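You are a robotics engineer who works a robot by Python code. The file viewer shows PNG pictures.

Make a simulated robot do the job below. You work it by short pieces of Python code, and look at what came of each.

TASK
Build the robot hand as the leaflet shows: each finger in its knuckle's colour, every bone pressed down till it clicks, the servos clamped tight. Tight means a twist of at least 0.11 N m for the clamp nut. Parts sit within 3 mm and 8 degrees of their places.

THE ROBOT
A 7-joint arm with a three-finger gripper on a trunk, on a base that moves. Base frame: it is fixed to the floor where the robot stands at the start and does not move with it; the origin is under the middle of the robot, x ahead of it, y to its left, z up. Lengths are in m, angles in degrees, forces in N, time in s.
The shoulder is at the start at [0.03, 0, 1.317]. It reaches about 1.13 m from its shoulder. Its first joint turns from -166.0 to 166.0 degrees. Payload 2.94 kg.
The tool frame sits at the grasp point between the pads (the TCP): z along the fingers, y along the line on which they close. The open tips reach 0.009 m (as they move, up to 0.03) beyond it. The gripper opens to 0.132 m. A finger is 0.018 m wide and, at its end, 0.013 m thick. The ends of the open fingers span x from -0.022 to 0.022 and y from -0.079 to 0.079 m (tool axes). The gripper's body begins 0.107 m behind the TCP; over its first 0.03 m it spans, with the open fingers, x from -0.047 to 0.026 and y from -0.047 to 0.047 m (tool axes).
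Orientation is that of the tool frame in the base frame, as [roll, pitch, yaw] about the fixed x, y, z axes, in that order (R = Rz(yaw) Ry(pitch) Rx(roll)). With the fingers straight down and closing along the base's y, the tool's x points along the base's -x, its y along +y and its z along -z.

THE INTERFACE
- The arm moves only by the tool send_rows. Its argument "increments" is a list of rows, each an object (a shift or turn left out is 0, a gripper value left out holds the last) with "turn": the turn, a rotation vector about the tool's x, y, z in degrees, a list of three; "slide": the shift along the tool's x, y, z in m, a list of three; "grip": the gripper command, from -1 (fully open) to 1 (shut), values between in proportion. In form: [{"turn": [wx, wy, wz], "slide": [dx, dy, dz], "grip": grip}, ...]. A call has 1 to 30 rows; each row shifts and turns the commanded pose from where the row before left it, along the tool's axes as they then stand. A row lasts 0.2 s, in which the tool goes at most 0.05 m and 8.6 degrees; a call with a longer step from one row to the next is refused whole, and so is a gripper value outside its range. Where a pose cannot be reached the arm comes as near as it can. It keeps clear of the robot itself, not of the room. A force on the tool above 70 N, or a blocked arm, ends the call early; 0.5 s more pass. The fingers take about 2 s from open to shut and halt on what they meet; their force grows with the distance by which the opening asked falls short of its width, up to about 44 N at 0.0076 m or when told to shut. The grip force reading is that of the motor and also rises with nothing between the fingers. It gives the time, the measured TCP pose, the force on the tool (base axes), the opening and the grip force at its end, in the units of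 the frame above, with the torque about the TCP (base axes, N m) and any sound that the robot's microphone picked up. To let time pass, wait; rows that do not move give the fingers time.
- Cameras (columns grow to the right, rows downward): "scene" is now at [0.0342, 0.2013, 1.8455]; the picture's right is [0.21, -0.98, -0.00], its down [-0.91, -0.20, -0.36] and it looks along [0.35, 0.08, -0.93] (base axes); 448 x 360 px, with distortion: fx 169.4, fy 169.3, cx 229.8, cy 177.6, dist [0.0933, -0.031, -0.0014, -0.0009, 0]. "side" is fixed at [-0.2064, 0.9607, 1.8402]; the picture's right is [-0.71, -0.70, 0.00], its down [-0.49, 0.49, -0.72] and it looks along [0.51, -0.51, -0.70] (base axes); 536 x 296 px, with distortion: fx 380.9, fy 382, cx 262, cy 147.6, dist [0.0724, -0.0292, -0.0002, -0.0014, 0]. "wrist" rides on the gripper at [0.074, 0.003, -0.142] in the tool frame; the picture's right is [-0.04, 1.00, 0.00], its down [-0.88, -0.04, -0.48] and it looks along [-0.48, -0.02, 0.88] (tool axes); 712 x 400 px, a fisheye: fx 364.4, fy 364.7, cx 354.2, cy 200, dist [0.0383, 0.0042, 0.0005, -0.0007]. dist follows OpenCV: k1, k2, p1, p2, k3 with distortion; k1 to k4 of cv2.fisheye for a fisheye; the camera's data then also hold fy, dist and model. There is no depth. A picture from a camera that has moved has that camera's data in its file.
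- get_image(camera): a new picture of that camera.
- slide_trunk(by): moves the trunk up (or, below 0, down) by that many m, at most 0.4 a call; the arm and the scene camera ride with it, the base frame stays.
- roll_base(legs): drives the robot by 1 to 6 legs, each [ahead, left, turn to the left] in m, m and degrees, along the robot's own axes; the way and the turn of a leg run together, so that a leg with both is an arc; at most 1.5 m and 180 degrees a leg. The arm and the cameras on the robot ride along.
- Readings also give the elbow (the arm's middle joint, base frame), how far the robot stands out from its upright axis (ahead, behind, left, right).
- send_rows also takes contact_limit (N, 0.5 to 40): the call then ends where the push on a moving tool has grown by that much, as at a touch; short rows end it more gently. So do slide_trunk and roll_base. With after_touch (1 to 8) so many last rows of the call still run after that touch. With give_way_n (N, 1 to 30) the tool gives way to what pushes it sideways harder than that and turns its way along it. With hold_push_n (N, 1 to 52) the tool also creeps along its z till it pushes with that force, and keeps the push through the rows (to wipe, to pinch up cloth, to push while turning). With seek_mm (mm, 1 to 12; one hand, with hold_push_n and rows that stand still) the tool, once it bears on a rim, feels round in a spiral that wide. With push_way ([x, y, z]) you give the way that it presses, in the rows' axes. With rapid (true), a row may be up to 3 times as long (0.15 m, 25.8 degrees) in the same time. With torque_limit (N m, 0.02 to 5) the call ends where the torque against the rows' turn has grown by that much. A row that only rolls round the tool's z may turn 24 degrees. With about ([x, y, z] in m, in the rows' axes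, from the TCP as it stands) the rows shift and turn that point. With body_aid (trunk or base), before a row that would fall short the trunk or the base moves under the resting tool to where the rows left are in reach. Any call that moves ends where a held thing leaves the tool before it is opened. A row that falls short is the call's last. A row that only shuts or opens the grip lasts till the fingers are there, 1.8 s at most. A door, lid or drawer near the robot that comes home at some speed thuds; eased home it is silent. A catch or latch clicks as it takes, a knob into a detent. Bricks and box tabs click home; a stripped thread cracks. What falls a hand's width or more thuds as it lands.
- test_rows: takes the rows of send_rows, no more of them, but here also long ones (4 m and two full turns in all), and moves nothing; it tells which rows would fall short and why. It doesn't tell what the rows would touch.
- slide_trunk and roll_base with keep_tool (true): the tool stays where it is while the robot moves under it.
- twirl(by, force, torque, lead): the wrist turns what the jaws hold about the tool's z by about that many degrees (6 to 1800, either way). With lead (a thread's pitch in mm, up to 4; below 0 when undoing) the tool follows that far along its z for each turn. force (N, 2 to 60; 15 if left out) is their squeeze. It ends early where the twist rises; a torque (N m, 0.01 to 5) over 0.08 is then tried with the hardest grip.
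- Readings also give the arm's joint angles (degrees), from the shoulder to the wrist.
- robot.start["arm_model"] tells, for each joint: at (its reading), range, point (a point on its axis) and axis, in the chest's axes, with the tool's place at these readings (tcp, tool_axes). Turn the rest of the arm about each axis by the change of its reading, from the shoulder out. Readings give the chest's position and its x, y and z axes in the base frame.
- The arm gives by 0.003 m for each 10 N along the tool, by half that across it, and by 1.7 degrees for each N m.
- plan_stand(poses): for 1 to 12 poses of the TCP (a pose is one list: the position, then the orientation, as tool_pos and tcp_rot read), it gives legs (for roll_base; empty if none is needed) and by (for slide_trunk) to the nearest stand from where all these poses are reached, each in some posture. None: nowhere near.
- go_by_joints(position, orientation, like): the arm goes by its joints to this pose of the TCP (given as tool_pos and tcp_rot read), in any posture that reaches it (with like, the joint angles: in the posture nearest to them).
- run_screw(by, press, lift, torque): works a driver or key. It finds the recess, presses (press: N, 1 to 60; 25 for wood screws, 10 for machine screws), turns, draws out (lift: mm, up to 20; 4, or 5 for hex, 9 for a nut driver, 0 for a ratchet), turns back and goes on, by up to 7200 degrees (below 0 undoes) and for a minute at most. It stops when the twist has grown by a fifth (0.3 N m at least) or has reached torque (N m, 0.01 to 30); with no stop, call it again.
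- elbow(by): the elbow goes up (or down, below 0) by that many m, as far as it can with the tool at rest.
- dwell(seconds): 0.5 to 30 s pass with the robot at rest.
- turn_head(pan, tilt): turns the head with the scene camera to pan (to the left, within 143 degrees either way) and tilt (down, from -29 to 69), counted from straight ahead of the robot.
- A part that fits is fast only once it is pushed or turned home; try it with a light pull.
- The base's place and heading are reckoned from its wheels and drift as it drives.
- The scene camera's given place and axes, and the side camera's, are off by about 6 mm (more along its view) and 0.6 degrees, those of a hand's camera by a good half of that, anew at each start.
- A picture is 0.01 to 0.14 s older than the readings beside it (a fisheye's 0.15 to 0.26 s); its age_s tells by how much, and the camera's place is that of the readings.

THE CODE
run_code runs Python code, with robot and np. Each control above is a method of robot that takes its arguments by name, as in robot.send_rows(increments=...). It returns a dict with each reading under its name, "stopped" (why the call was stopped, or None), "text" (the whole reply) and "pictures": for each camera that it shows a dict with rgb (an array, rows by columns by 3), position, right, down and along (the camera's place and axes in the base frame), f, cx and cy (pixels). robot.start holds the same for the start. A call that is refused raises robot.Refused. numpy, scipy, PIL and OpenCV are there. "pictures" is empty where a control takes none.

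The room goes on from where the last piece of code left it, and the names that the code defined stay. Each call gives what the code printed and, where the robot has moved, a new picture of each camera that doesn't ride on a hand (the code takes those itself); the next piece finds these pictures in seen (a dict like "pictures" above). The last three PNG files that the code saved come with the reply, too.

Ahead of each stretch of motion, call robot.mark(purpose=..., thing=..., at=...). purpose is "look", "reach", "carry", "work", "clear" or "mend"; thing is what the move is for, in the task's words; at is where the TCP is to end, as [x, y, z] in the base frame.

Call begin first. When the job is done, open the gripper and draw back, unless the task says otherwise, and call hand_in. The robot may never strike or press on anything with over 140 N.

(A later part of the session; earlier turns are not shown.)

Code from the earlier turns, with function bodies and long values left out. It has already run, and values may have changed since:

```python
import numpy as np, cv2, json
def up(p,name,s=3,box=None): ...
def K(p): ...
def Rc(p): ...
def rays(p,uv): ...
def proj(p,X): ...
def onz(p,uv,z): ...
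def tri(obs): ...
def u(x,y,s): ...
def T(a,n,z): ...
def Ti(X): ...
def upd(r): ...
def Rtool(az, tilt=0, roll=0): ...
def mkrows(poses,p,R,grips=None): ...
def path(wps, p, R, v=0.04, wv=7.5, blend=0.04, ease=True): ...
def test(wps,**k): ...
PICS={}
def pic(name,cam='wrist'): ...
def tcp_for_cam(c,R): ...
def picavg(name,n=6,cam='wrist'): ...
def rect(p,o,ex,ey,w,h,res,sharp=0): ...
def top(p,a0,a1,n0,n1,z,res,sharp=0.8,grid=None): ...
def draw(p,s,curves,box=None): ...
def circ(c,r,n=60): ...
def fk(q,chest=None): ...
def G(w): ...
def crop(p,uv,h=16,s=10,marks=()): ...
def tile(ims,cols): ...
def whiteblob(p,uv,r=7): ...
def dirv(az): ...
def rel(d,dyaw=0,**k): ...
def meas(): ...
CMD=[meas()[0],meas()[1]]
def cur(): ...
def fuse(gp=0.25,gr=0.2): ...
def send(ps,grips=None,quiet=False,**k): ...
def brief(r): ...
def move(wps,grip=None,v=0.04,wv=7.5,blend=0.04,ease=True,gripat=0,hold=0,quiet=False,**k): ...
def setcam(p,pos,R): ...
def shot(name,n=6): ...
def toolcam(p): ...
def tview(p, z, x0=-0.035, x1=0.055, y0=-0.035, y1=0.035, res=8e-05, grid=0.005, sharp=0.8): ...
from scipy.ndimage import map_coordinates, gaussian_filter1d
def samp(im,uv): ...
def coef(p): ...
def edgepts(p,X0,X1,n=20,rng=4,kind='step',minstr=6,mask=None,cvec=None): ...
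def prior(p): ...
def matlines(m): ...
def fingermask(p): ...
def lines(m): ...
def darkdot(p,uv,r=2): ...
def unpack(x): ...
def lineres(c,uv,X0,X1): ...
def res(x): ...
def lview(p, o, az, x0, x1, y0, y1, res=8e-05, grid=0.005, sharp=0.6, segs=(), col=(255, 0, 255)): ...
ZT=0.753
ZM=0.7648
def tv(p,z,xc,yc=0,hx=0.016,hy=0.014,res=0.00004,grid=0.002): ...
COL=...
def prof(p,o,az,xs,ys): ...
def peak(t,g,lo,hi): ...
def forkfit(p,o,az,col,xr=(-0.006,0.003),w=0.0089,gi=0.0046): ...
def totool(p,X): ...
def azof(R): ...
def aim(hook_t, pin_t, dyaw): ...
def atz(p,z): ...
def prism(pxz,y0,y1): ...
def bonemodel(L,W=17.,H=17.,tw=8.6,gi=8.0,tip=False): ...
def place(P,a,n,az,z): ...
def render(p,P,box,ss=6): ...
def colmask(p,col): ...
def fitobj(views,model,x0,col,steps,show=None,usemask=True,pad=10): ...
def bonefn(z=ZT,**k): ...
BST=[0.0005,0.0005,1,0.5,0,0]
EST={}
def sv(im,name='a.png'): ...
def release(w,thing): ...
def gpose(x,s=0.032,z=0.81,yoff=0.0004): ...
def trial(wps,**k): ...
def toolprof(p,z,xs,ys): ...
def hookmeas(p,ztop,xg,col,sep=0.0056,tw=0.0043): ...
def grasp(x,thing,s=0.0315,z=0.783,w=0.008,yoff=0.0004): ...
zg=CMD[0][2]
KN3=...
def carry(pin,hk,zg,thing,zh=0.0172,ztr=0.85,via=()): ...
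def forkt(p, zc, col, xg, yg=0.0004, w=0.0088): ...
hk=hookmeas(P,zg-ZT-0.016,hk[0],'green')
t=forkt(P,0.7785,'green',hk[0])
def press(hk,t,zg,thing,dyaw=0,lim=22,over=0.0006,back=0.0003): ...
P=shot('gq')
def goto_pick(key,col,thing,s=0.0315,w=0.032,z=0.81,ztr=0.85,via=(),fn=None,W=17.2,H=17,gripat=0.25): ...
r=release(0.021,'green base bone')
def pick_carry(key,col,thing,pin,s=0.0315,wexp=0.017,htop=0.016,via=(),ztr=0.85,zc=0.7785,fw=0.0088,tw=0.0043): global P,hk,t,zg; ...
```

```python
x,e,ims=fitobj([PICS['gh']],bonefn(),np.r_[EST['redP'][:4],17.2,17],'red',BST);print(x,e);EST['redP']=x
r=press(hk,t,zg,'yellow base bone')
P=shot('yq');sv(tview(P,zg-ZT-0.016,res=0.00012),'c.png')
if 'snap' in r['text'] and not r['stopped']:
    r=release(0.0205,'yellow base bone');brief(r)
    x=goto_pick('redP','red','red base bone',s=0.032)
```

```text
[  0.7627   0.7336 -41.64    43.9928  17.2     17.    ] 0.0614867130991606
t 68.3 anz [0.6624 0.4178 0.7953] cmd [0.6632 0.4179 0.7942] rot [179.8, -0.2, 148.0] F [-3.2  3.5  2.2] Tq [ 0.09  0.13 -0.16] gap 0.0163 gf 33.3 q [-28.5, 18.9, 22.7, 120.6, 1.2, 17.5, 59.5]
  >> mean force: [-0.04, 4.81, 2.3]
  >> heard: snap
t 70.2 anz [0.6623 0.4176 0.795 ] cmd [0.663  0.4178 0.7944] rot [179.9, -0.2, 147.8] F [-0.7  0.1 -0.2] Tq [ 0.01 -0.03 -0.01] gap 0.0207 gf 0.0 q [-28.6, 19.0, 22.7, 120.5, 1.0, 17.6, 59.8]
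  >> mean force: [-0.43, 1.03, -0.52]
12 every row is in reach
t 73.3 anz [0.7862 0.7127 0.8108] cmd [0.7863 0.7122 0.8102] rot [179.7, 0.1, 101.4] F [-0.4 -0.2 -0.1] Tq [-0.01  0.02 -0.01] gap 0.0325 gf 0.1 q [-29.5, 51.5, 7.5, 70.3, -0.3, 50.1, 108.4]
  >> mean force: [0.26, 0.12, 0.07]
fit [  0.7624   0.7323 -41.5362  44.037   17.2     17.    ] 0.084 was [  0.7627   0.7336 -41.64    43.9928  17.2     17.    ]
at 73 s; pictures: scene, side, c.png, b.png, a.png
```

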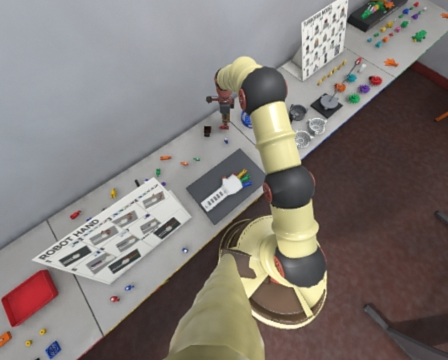

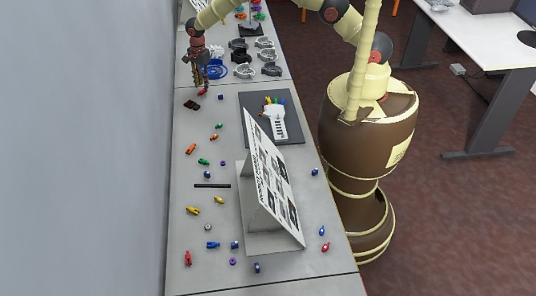

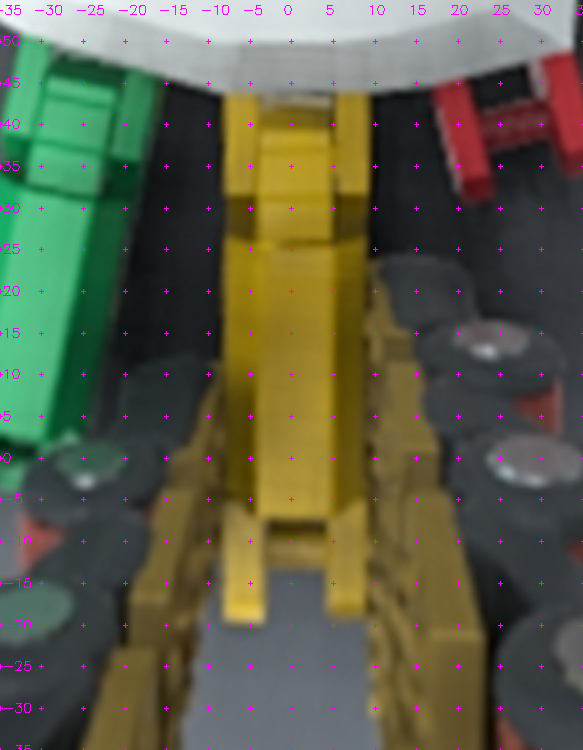

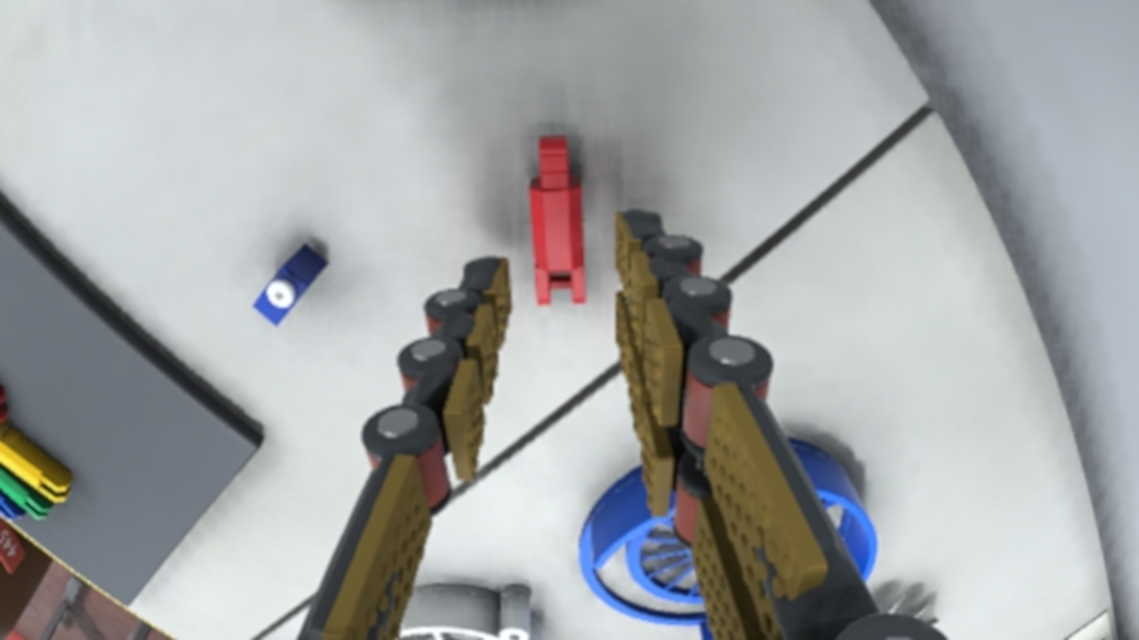

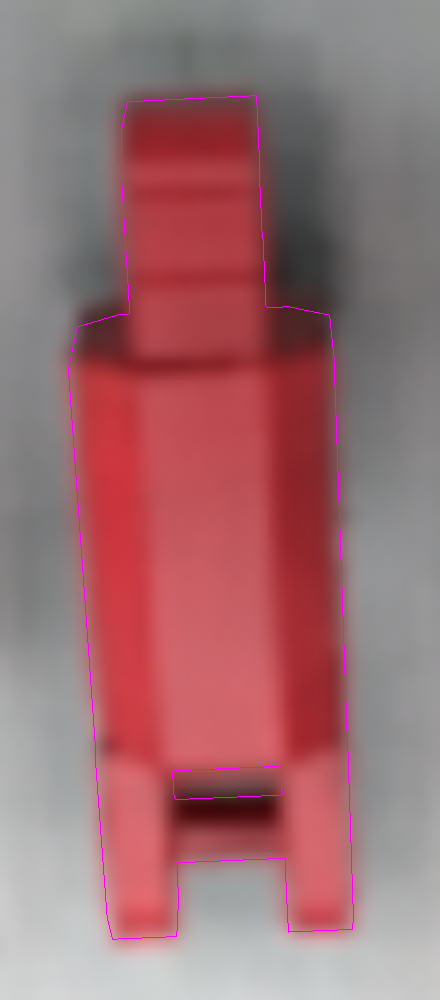

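```python
pick_carry('redP','red','red base bone',KN3['red'],s=0.032)
```

```text
t 75.8 anz [0.7856 0.7113 0.7832] cmd [0.7859 0.7109 0.7831] rot [179.9, 0.0, 101.2] F [0.1 0.2 0.6] Tq [-0.   -0.01  0.01] gap 0.0168 gf 33.2 q [-29.4, 53.2, 8.4, 69.8, 0.0, 48.1, 108.1]
  >> mean force: [-0.11, 0.1, 0.27]
hook x 32.43 (lines 29.65 35.21) y 0.48 (w 9.15)
12 every row is in reach
t 78.7 anz [0.6512 0.4503 0.8119] cmd [0.6525 0.4517 0.812 ] rot [179.8, 0.3, 162.1] F [-0.  -0.8 -0.5] Tq [ 0.01 -0.01  0.01] gap 0.0168 gf 32.8 q [-31.9, 17.0, 24.9, 115.4, 0.0, 22.1, 49.7]
  >> mean force: [0.37, -0.54, -1.03]
hook x 32.47 (lines 29.69 35.25) y -0.68 (w 11.24)
fork y 1.00 (w 17.78) ends 26.86 26.96 flats 26.92 27.09
pin [0.0333 0.001  0.0335]
at 79 s; pictures: scene, side, a.png, b.png
```

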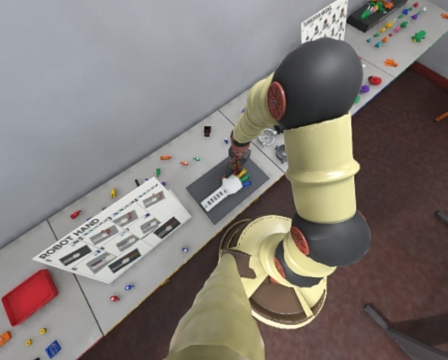

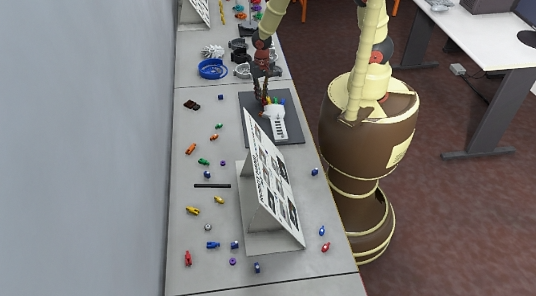

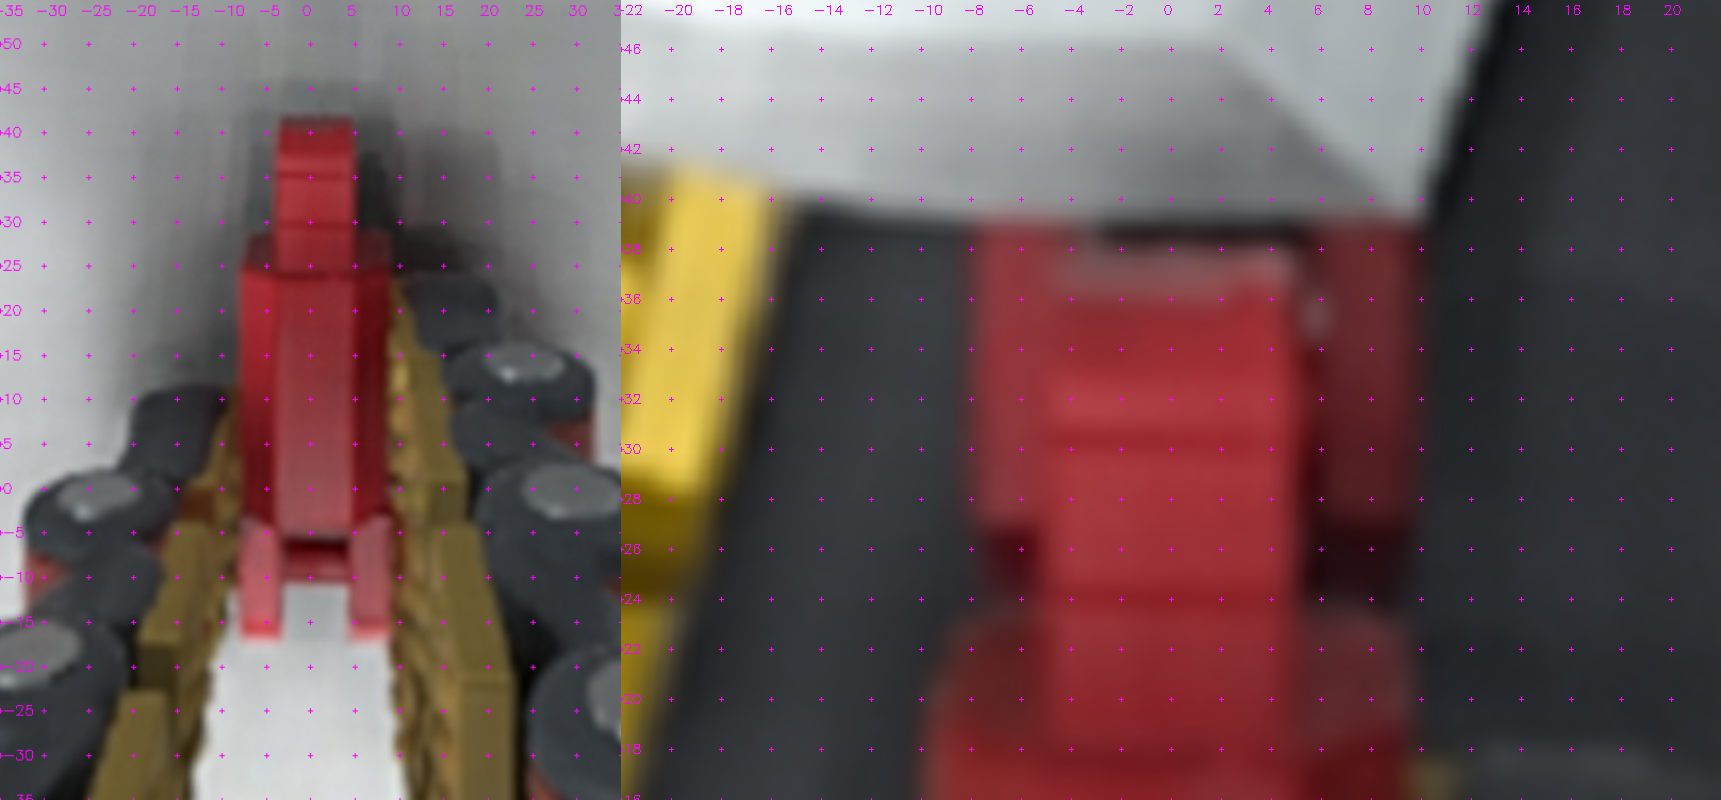

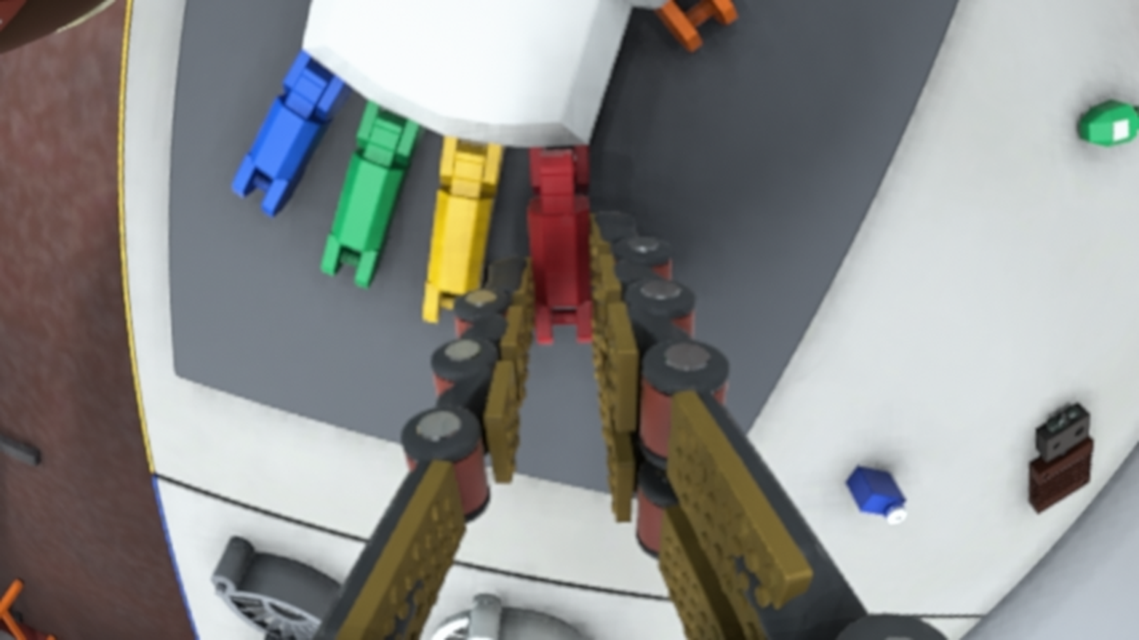

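```python
hk=np.array([0.03245,0.00045]);t=np.array([0.0306,0.0009,t[2]])
x,e,ims=fitobj([PICS['yellowPh']],bonefn(),np.r_[EST['orangeP'][:4],17.2,17],'orange',BST);print(x,e);EST['orangeP']=x
r=press(hk,t,zg,'red base bone',back=0)
P=shot('rq');sv(tview(P,zg-ZT-0.016,res=0.00012),'c.png')
if 'snap' in r['text'] and not r['stopped']:
    r=release(0.0205,'red base bone');brief(r)
    x=goto_pick('orangeP','orange','orange base bone',s=0.032)
```

```text
[  0.4087   0.7613 148.0335  44.449   17.2     17.    ] 0.07015668612340972
t 80.9 anz [0.6536 0.4531 0.7953] cmd [0.6541 0.4528 0.7942] rot [-180.0, -0.1, 162.1] F [-4.5 -0.7  0.2] Tq [-0.02  0.08  0.02] gap 0.0168 gf 33.6 q [-31.5, 20.5, 23.2, 115.6, 0.4, 20.5, 49.0]
  >> mean force: [-2.64, 2.42, 1.25]
  >> heard: snap
t 81.9 anz [0.6545 0.4525 0.7943] cmd [0.6542 0.4527 0.7943] rot [-179.9, -0.2, 162.1] F [-0.5  0.1  0.3] Tq [-0.02 -0.03 -0.02] gap 0.0202 gf 0.0 q [-31.5, 20.7, 23.1, 115.5, 0.3, 20.6, 49.1]
  >> mean force: [-1.69, 0.61, 0.64]
21 every row is in reach
t 86.6 anz [0.3828 0.7783 0.8112] cmd [0.382  0.7785 0.8103] rot [179.8, -0.2, -69.2] F [-0.7 -0.2  0. ] Tq [-0.    0.04 -0.01] gap 0.032 gf 0.0 q [-61.1, 52.7, 8.4, 66.2, -0.1, 52.6, -49.7]
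  >> mean force: [0.18, 0.64, -0.46]
fit [  0.4084   0.7611 147.8324  44.546   17.2     17.    ] 0.092 was [  0.4087   0.7613 148.0335  44.449   17.2     17.    ]
at 87 s; pictures: scene, side, c.png, b.png, a.png
```

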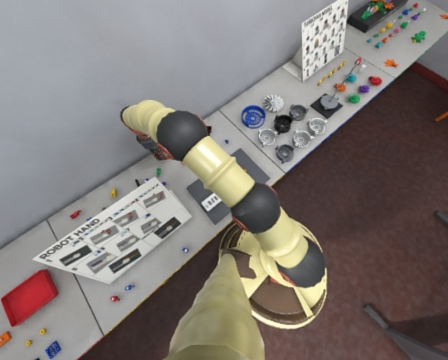

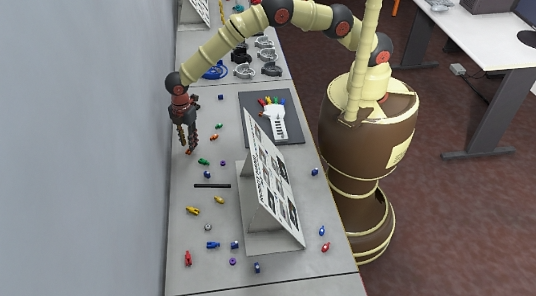

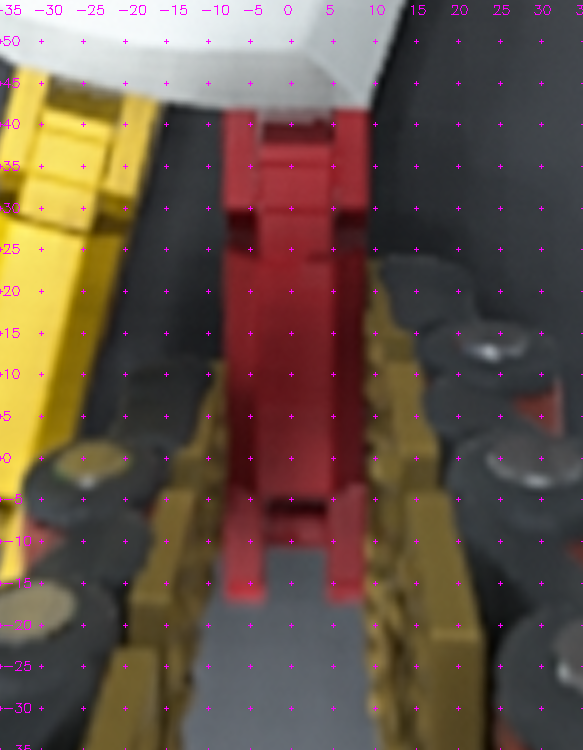

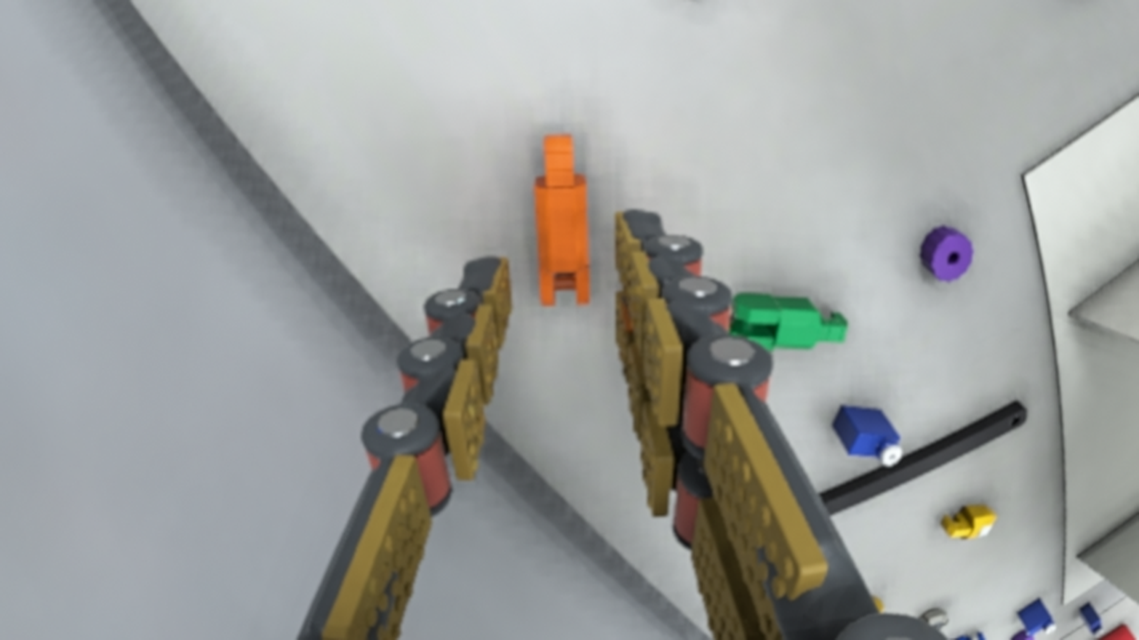

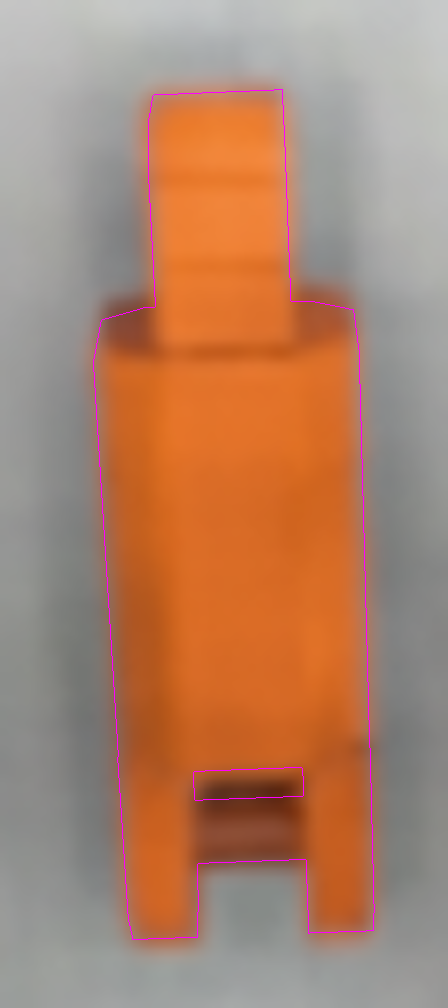

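```python
def forkt(p,zc,col,xg,yg=0.0004,w=0.0088,flat=0.00355):
    z=CMD[0][2]-zc
    ys=np.arange(-0.014,0.015,0.00005);v=toolprof(p,z,np.linspace(xg-0.001,xg+0.005,15),ys);v=(v@COL[col]).mean(0);g=gaussian_filter1d(v,4,order=1)
    yl,yr=peak(ys,g,yg-w-0.0025,yg-w+0.002),peak(ys,-g,yg+w-0.002,yg+w+0.0025);yc=(yl+yr)/2
    xs=np.arange(xg-0.012,xg+0.004,0.00005);G2=[]
    for sg in(-1,1):
        v=toolprof(p,z,xs,yc+sg*(w-0.0016)+np.linspace(-0.0006,0.0006,5)).mean(1);G2.append(gaussian_filter1d(v.mean(1),5,order=1))
    f=[peak(xs,g,xg-0.0062,xg-0.0008) for g in(G2[0],G2[1],G2[0]+G2[1])]
    print('fork y %.2f (w %.2f) flats %.2f %.2f both %.2f'%(yc*1e3,(yr-yl)*1e3,f[0]*1e3,f[1]*1e3,f[2]*1e3))
    return np.array([f[2]+flat,yc,z])
def pick_carry(key,col,thing,pin,s=0.0315,wexp=0.017,htop=0.016,via=(),ztr=0.85,zc=0.7785,fw=0.0088,tw=0.0043,sep=0.0056):
    global hk,zg,t,P
    r=grasp(EST[key],thing,s=s,w=wexp-0.009)
    P=shot(key+'g');zg=CMD[0][2];hk=hookmeas(P,zg-ZT-htop,s,col,tw=tw,sep=sep);i1=tview(P,zg-ZT-htop,res=0.00012)
    if r['stopped'] or abs(r['finger_gap']-wexp)>0.002 or abs(hk[1]-0.0004)>0.001: sv(i1);print('CHECK');return
    r=carry(pin,hk,zg,thing,via=via,ztr=ztr)
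    P=shot(key+'k');hk[0]=hookmeas(P,zg-ZT-htop,hk[0],col,tw=tw,sep=sep)[0];t=forkt(P,zc,col,hk[0],w=fw);print('hook',hk,'pin',t)
    sv(np.concatenate([cv2.resize(i1,(int(i1.shape[1]*800/i1.shape[0]),800)),tv(P,t[2],round(hk[0],3),hy=0.022)[:800]],1));up(P,'b.png',1.6)
pick_carry('orangeP','orange','orange base bone',KN3['orange'],s=0.032)
```

```text
t 89.2 anz [0.3823 0.7799 0.7823] cmd [0.3817 0.7789 0.7828] rot [179.9, 0.2, -69.3] F [-0.8  0.   0.5] Tq [0.01 0.03 0.02] gap 0.0172 gf 33.5 q [-61.0, 54.6, 9.2, 65.4, 0.4, 50.3, -50.0]
  >> mean force: [0.05, -0.1, -0.08]
hook x 33.91 (lines 31.13 36.67) y 0.42 (w 9.00)
16 every row is in reach
t 93.0 anz [0.5823 0.4947 0.812 ] cmd [0.5815 0.4949 0.8119] rot [179.8, -0.1, -157.7] F [-0.3  0.9  0.8] Tq [0.02 0.   0.02] gap 0.0172 gf 33.6 q [-41.5, 17.8, 26.5, 110.6, 0.5, 24.8, 18.8]
  >> mean force: [0.26, -0.11, -0.21]
hook x 33.93 (lines 31.15 36.71) y -0.41 (w 10.83)
fork y 1.73 (w 17.66) flats 30.05 29.58 both 29.80
hook [0.0339 0.0004] pin [0.0334 0.0017 0.0334]
at 93 s; pictures: scene, side, a.png, b.png
```

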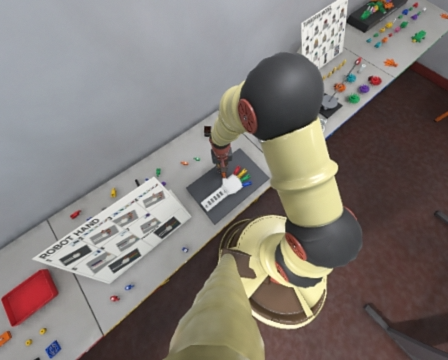

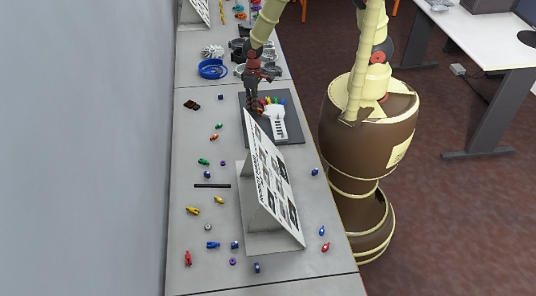

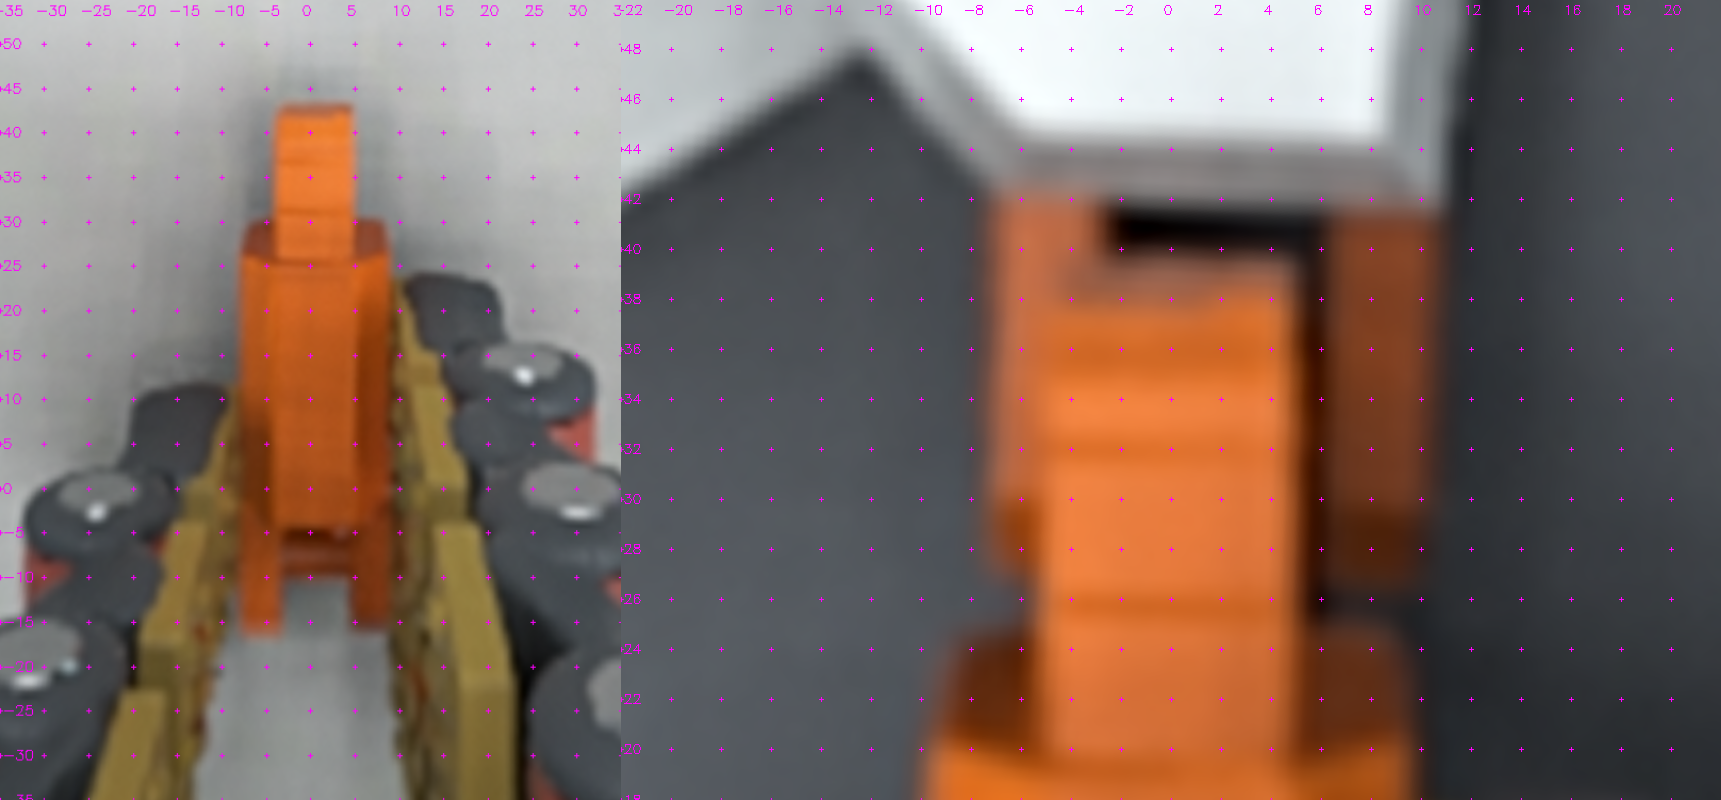

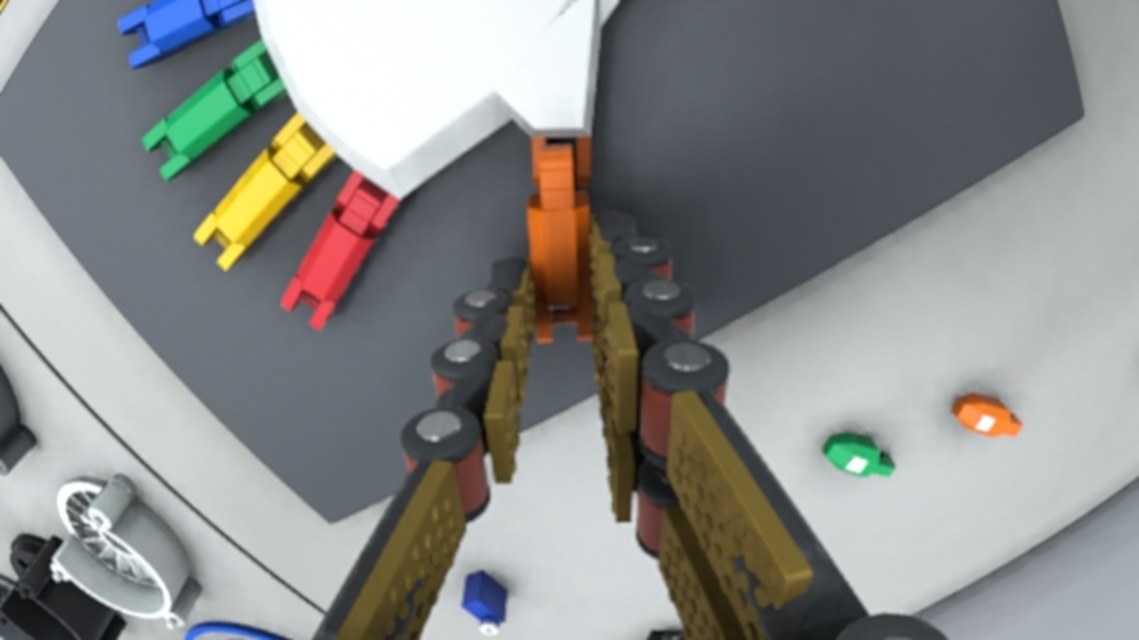

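```python
t[1]=0.0015;t[0]=0.0335
r=press(hk,t,zg,'orange base bone',back=0,dyaw=-0.8)
P=shot('oq');sv(tview(P,zg-ZT-0.016,res=0.00012),'c.png');up(P,'b.png',1.6)
```

```text
t 95.3 anz [0.5824 0.4946 0.7945] cmd [0.5812 0.4955 0.794 ] rot [179.8, 0.3, -158.7] F [1.4 3.2 1. ] Tq [-0.01 -0.02 -0.03] gap 0.0172 gf 34.1 q [-41.7, 19.3, 27.5, 110.0, 0.0, 22.7, 20.4]
  >> mean force: [2.47, 1.52, 1.41]
  >> heard: snap
at 95 s; pictures: scene, side, c.png, b.png
```

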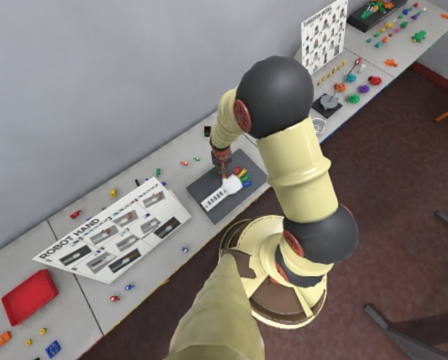

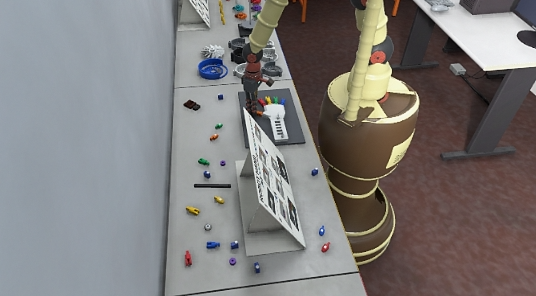

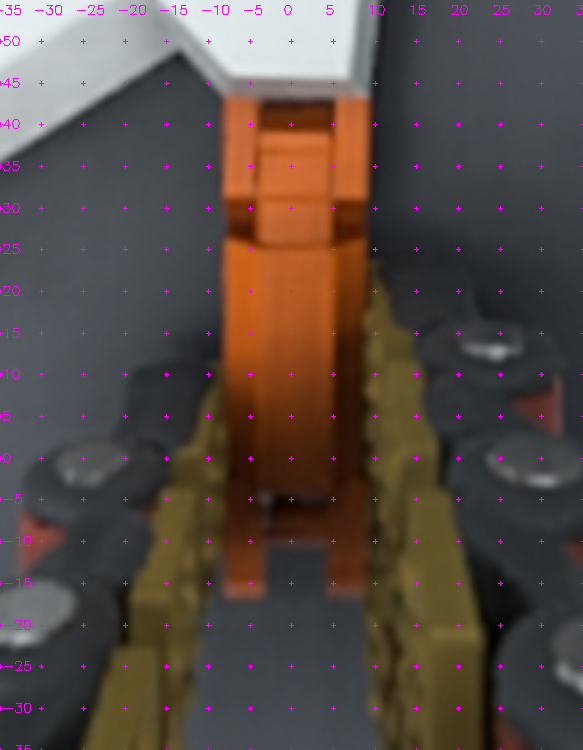

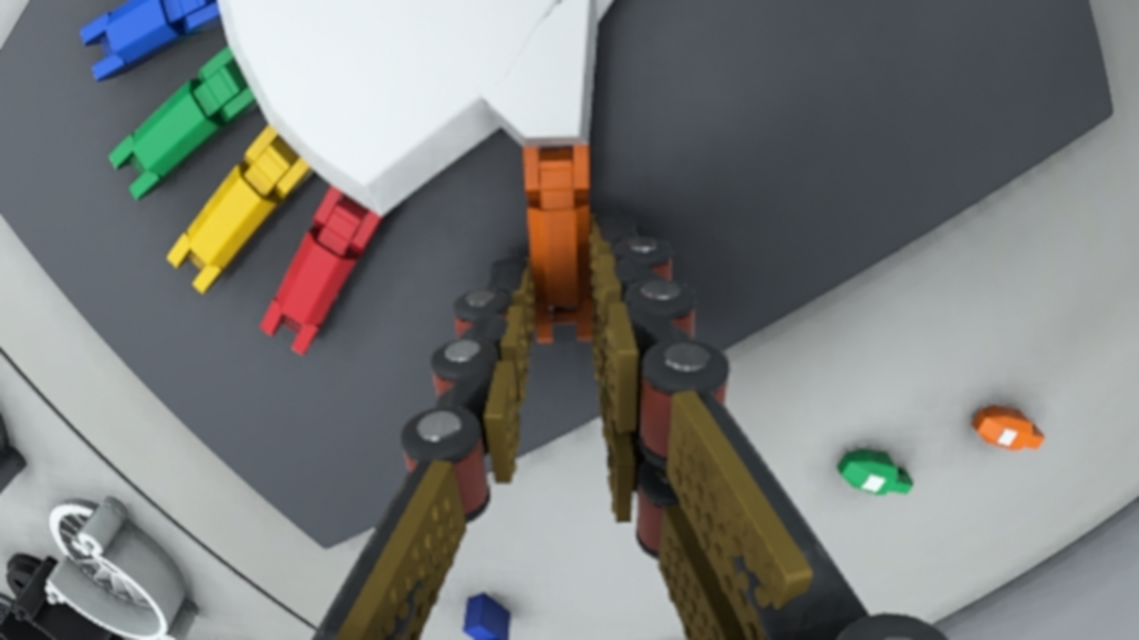

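```python
allim=[]
x,e,ims=fitobj([PICS[v] for v in('b1h','b1h2','b1t')],bonefn(tw=7.4,gi=7.),[0.303,0.705,52,32,16,16],'green',[0.0005,0.0005,1,0.5,0.3,0.3]);print('greenM',x,e);EST['greenM']=x;allim+=ims
x,e,ims=fitobj([PICS[v] for v in('orangePh','orangePg')],bonefn(tw=7.4,gi=7.),x,'green',[0.0005,0.0005,1,0.5,0.3,0.3]);print('greenM',x,e);allim+=ims
sv(tile(allim,3),'a.png')
ims=[lview(PICS['b1h'],T(0.5228,0.6498,0.765),-52,-0.03,0.025,-0.014,0.014,res=0.00006,grid=0.002),lview(PICS['b1h'],T(0.4559,0.671,0.765),-52,-0.035,0.025,-0.014,0.014,res=0.00006,grid=0.002)]
ims+=[crop(PICS['oq'],u(875,473,1.6),30,8),crop(PICS['oq'],u(1007,430,1.6),30,8),crop(PICS['orangePh'],u(970,522,1.6),25,9),crop(PICS['orangePh'],u(790,322,1.6),40,6)]
sv(tile(ims,2),'b.png')
for v,uvs in(('gh',[u(975,200,2),u(1030,200,2),u(930,380,2),u(985,380,2)]),('yellowPh',[u(900,333,1.6),u(900,365,1.6)]),('orangePh',[u(200,150,1.6),u(225,125,1.6)])):
    print(v,Ti(PICS[v]['position']),Ti(onz(PICS[v],uvs,ZT))[:,1])
```

```text
greenM [ 0.298   0.7106 49.5916 32.2847 18.3026 16.7294] 0.06720151294350044
greenM [ 0.2981  0.7089 49.3123 33.5554 15.0811 18.8625] 0.08294178364976434
gh [0.7174 0.7773 0.9496] [0.8561 0.8731 0.8539 0.8723]
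yellowPh [0.5367 0.7074 0.9494] [0.8492 0.8664]
orangePh [0.4422 0.7358 0.9502] [0.8683 0.8527]
at 95 s; pictures: a.png, b.png
```

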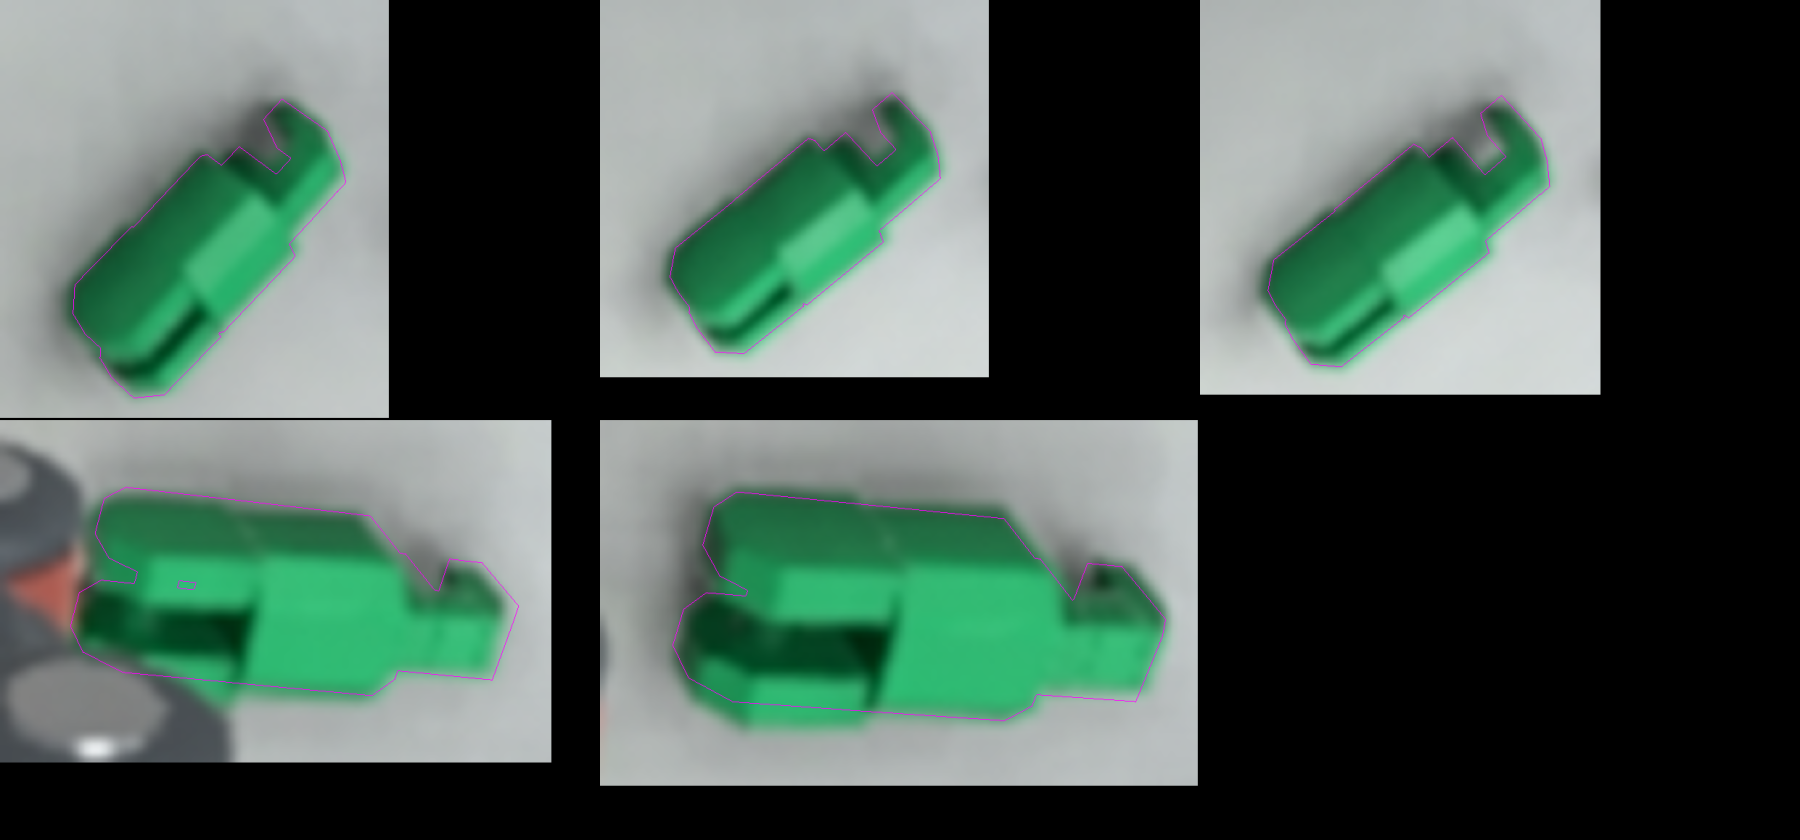

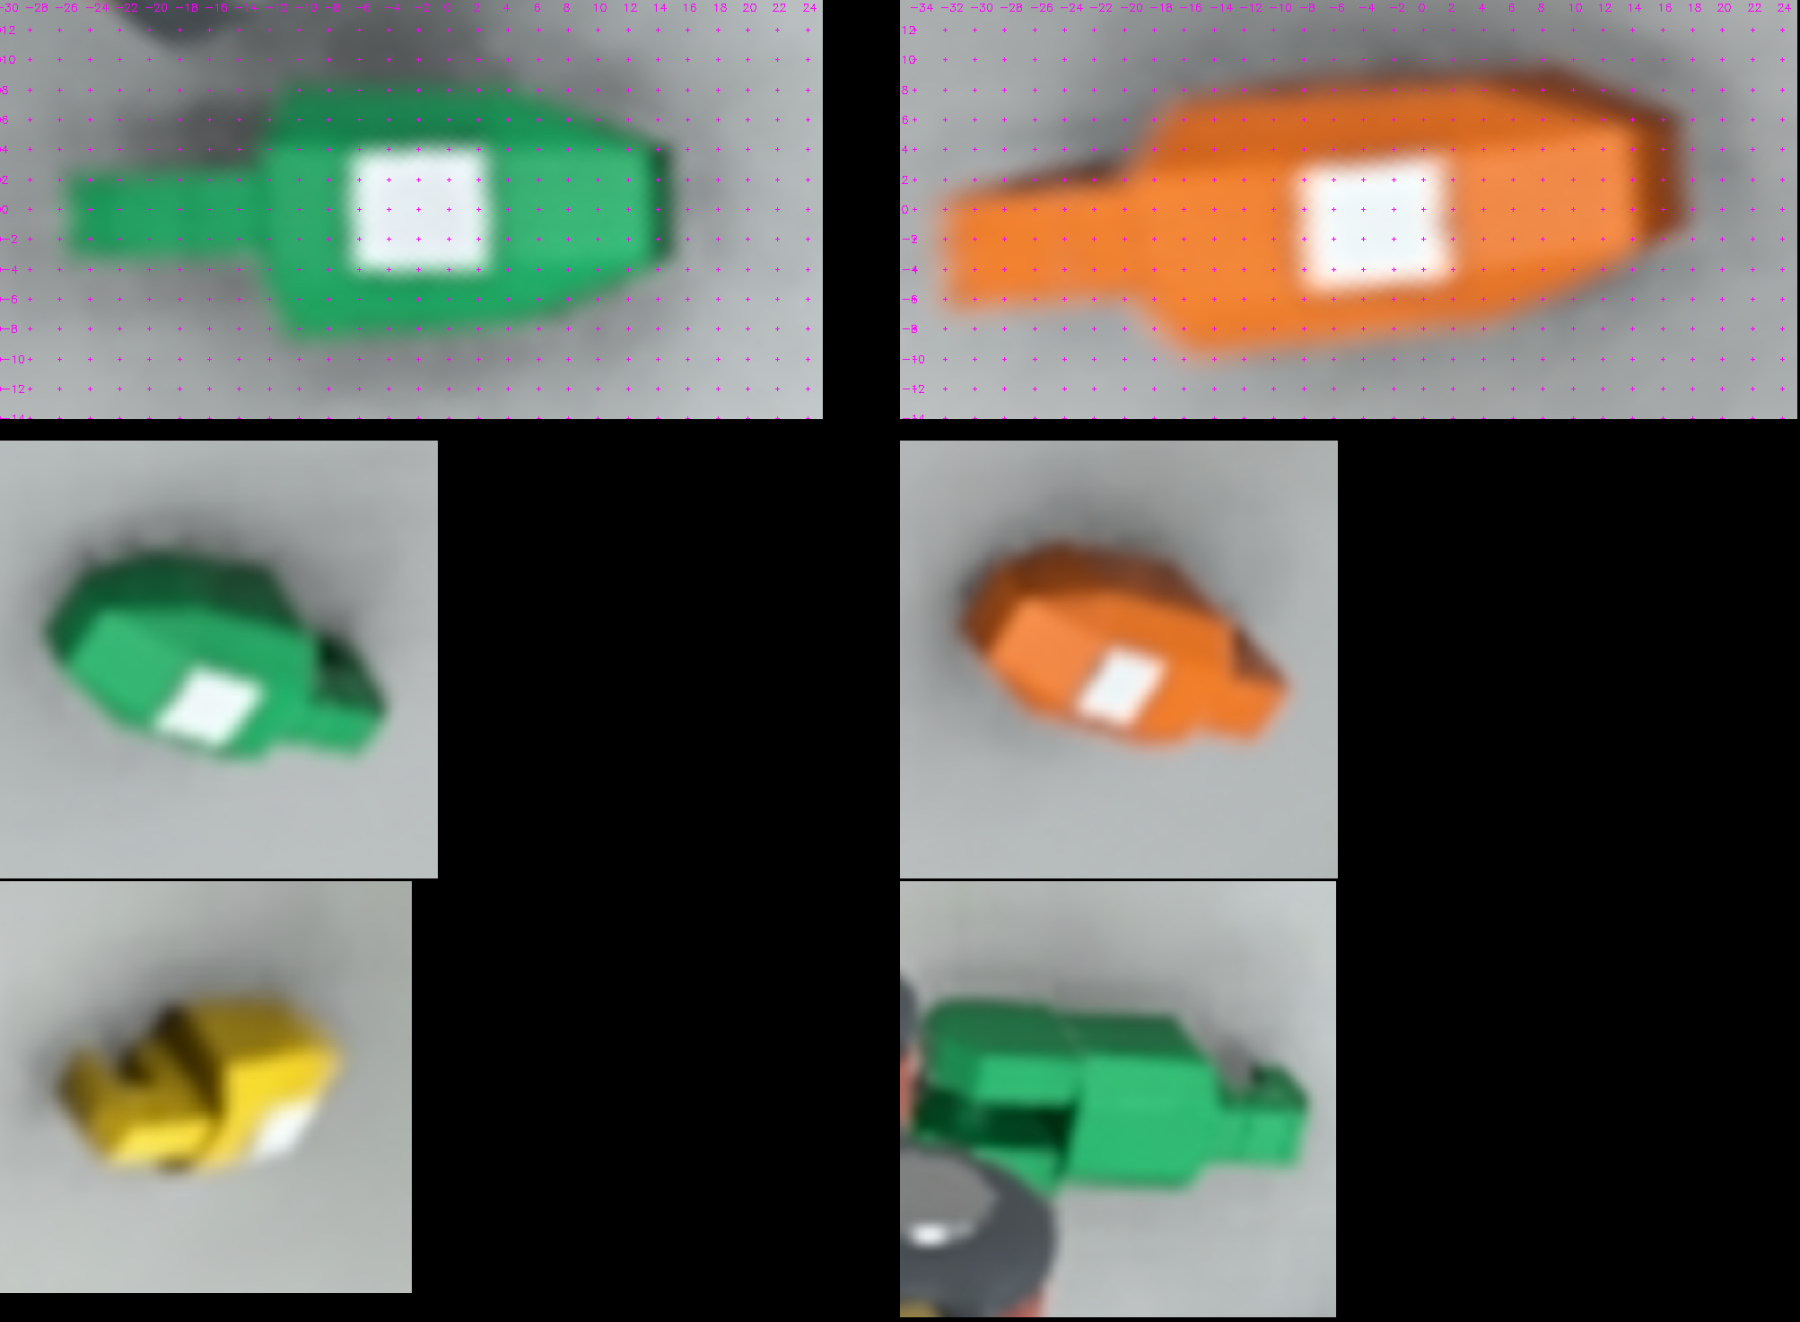

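```python
r=release(0.024,'orange base bone')
midfn=bonefn(tw=7.2,gi=6.8)
EST['greenM']=np.array([0.298,0.7095,49.4,32.5,16.4,16])
x=goto_pick('greenM','green','green middle bone',s=0.030,fn=midfn,W=16.4,H=16,via=[(T(0.43,0.68,0.85),Rtool(53))])
P=PICS['greenMh'];sv(lview(P,T(x[0],x[1],0.768),x[2],-0.014,0.044,-0.012,0.012,res=0.00004,grid=0.002),'c.png')
```

```text
13 every row is in reach
t 99.4 anz [0.3183 0.7325 0.8107] cmd [0.318  0.7321 0.8102] rot [180.0, -0.2, -167.5] F [-0.2 -0.4  0.5] Tq [ 0.05 -0.04 -0.01] gap 0.0318 gf 0.1 q [-66.7, 45.9, 14.4, 71.0, 0.1, 48.3, 54.1]
  >> mean force: [0.1, 0.3, 0.06]
fit [ 0.3017  0.7116 53.0386 31.7391 16.4    16.    ] 0.112 was [ 0.298   0.7095 49.4    32.5    16.4    16.    ]
at 99 s; pictures: scene, side, b.png, a.png, c.png
```

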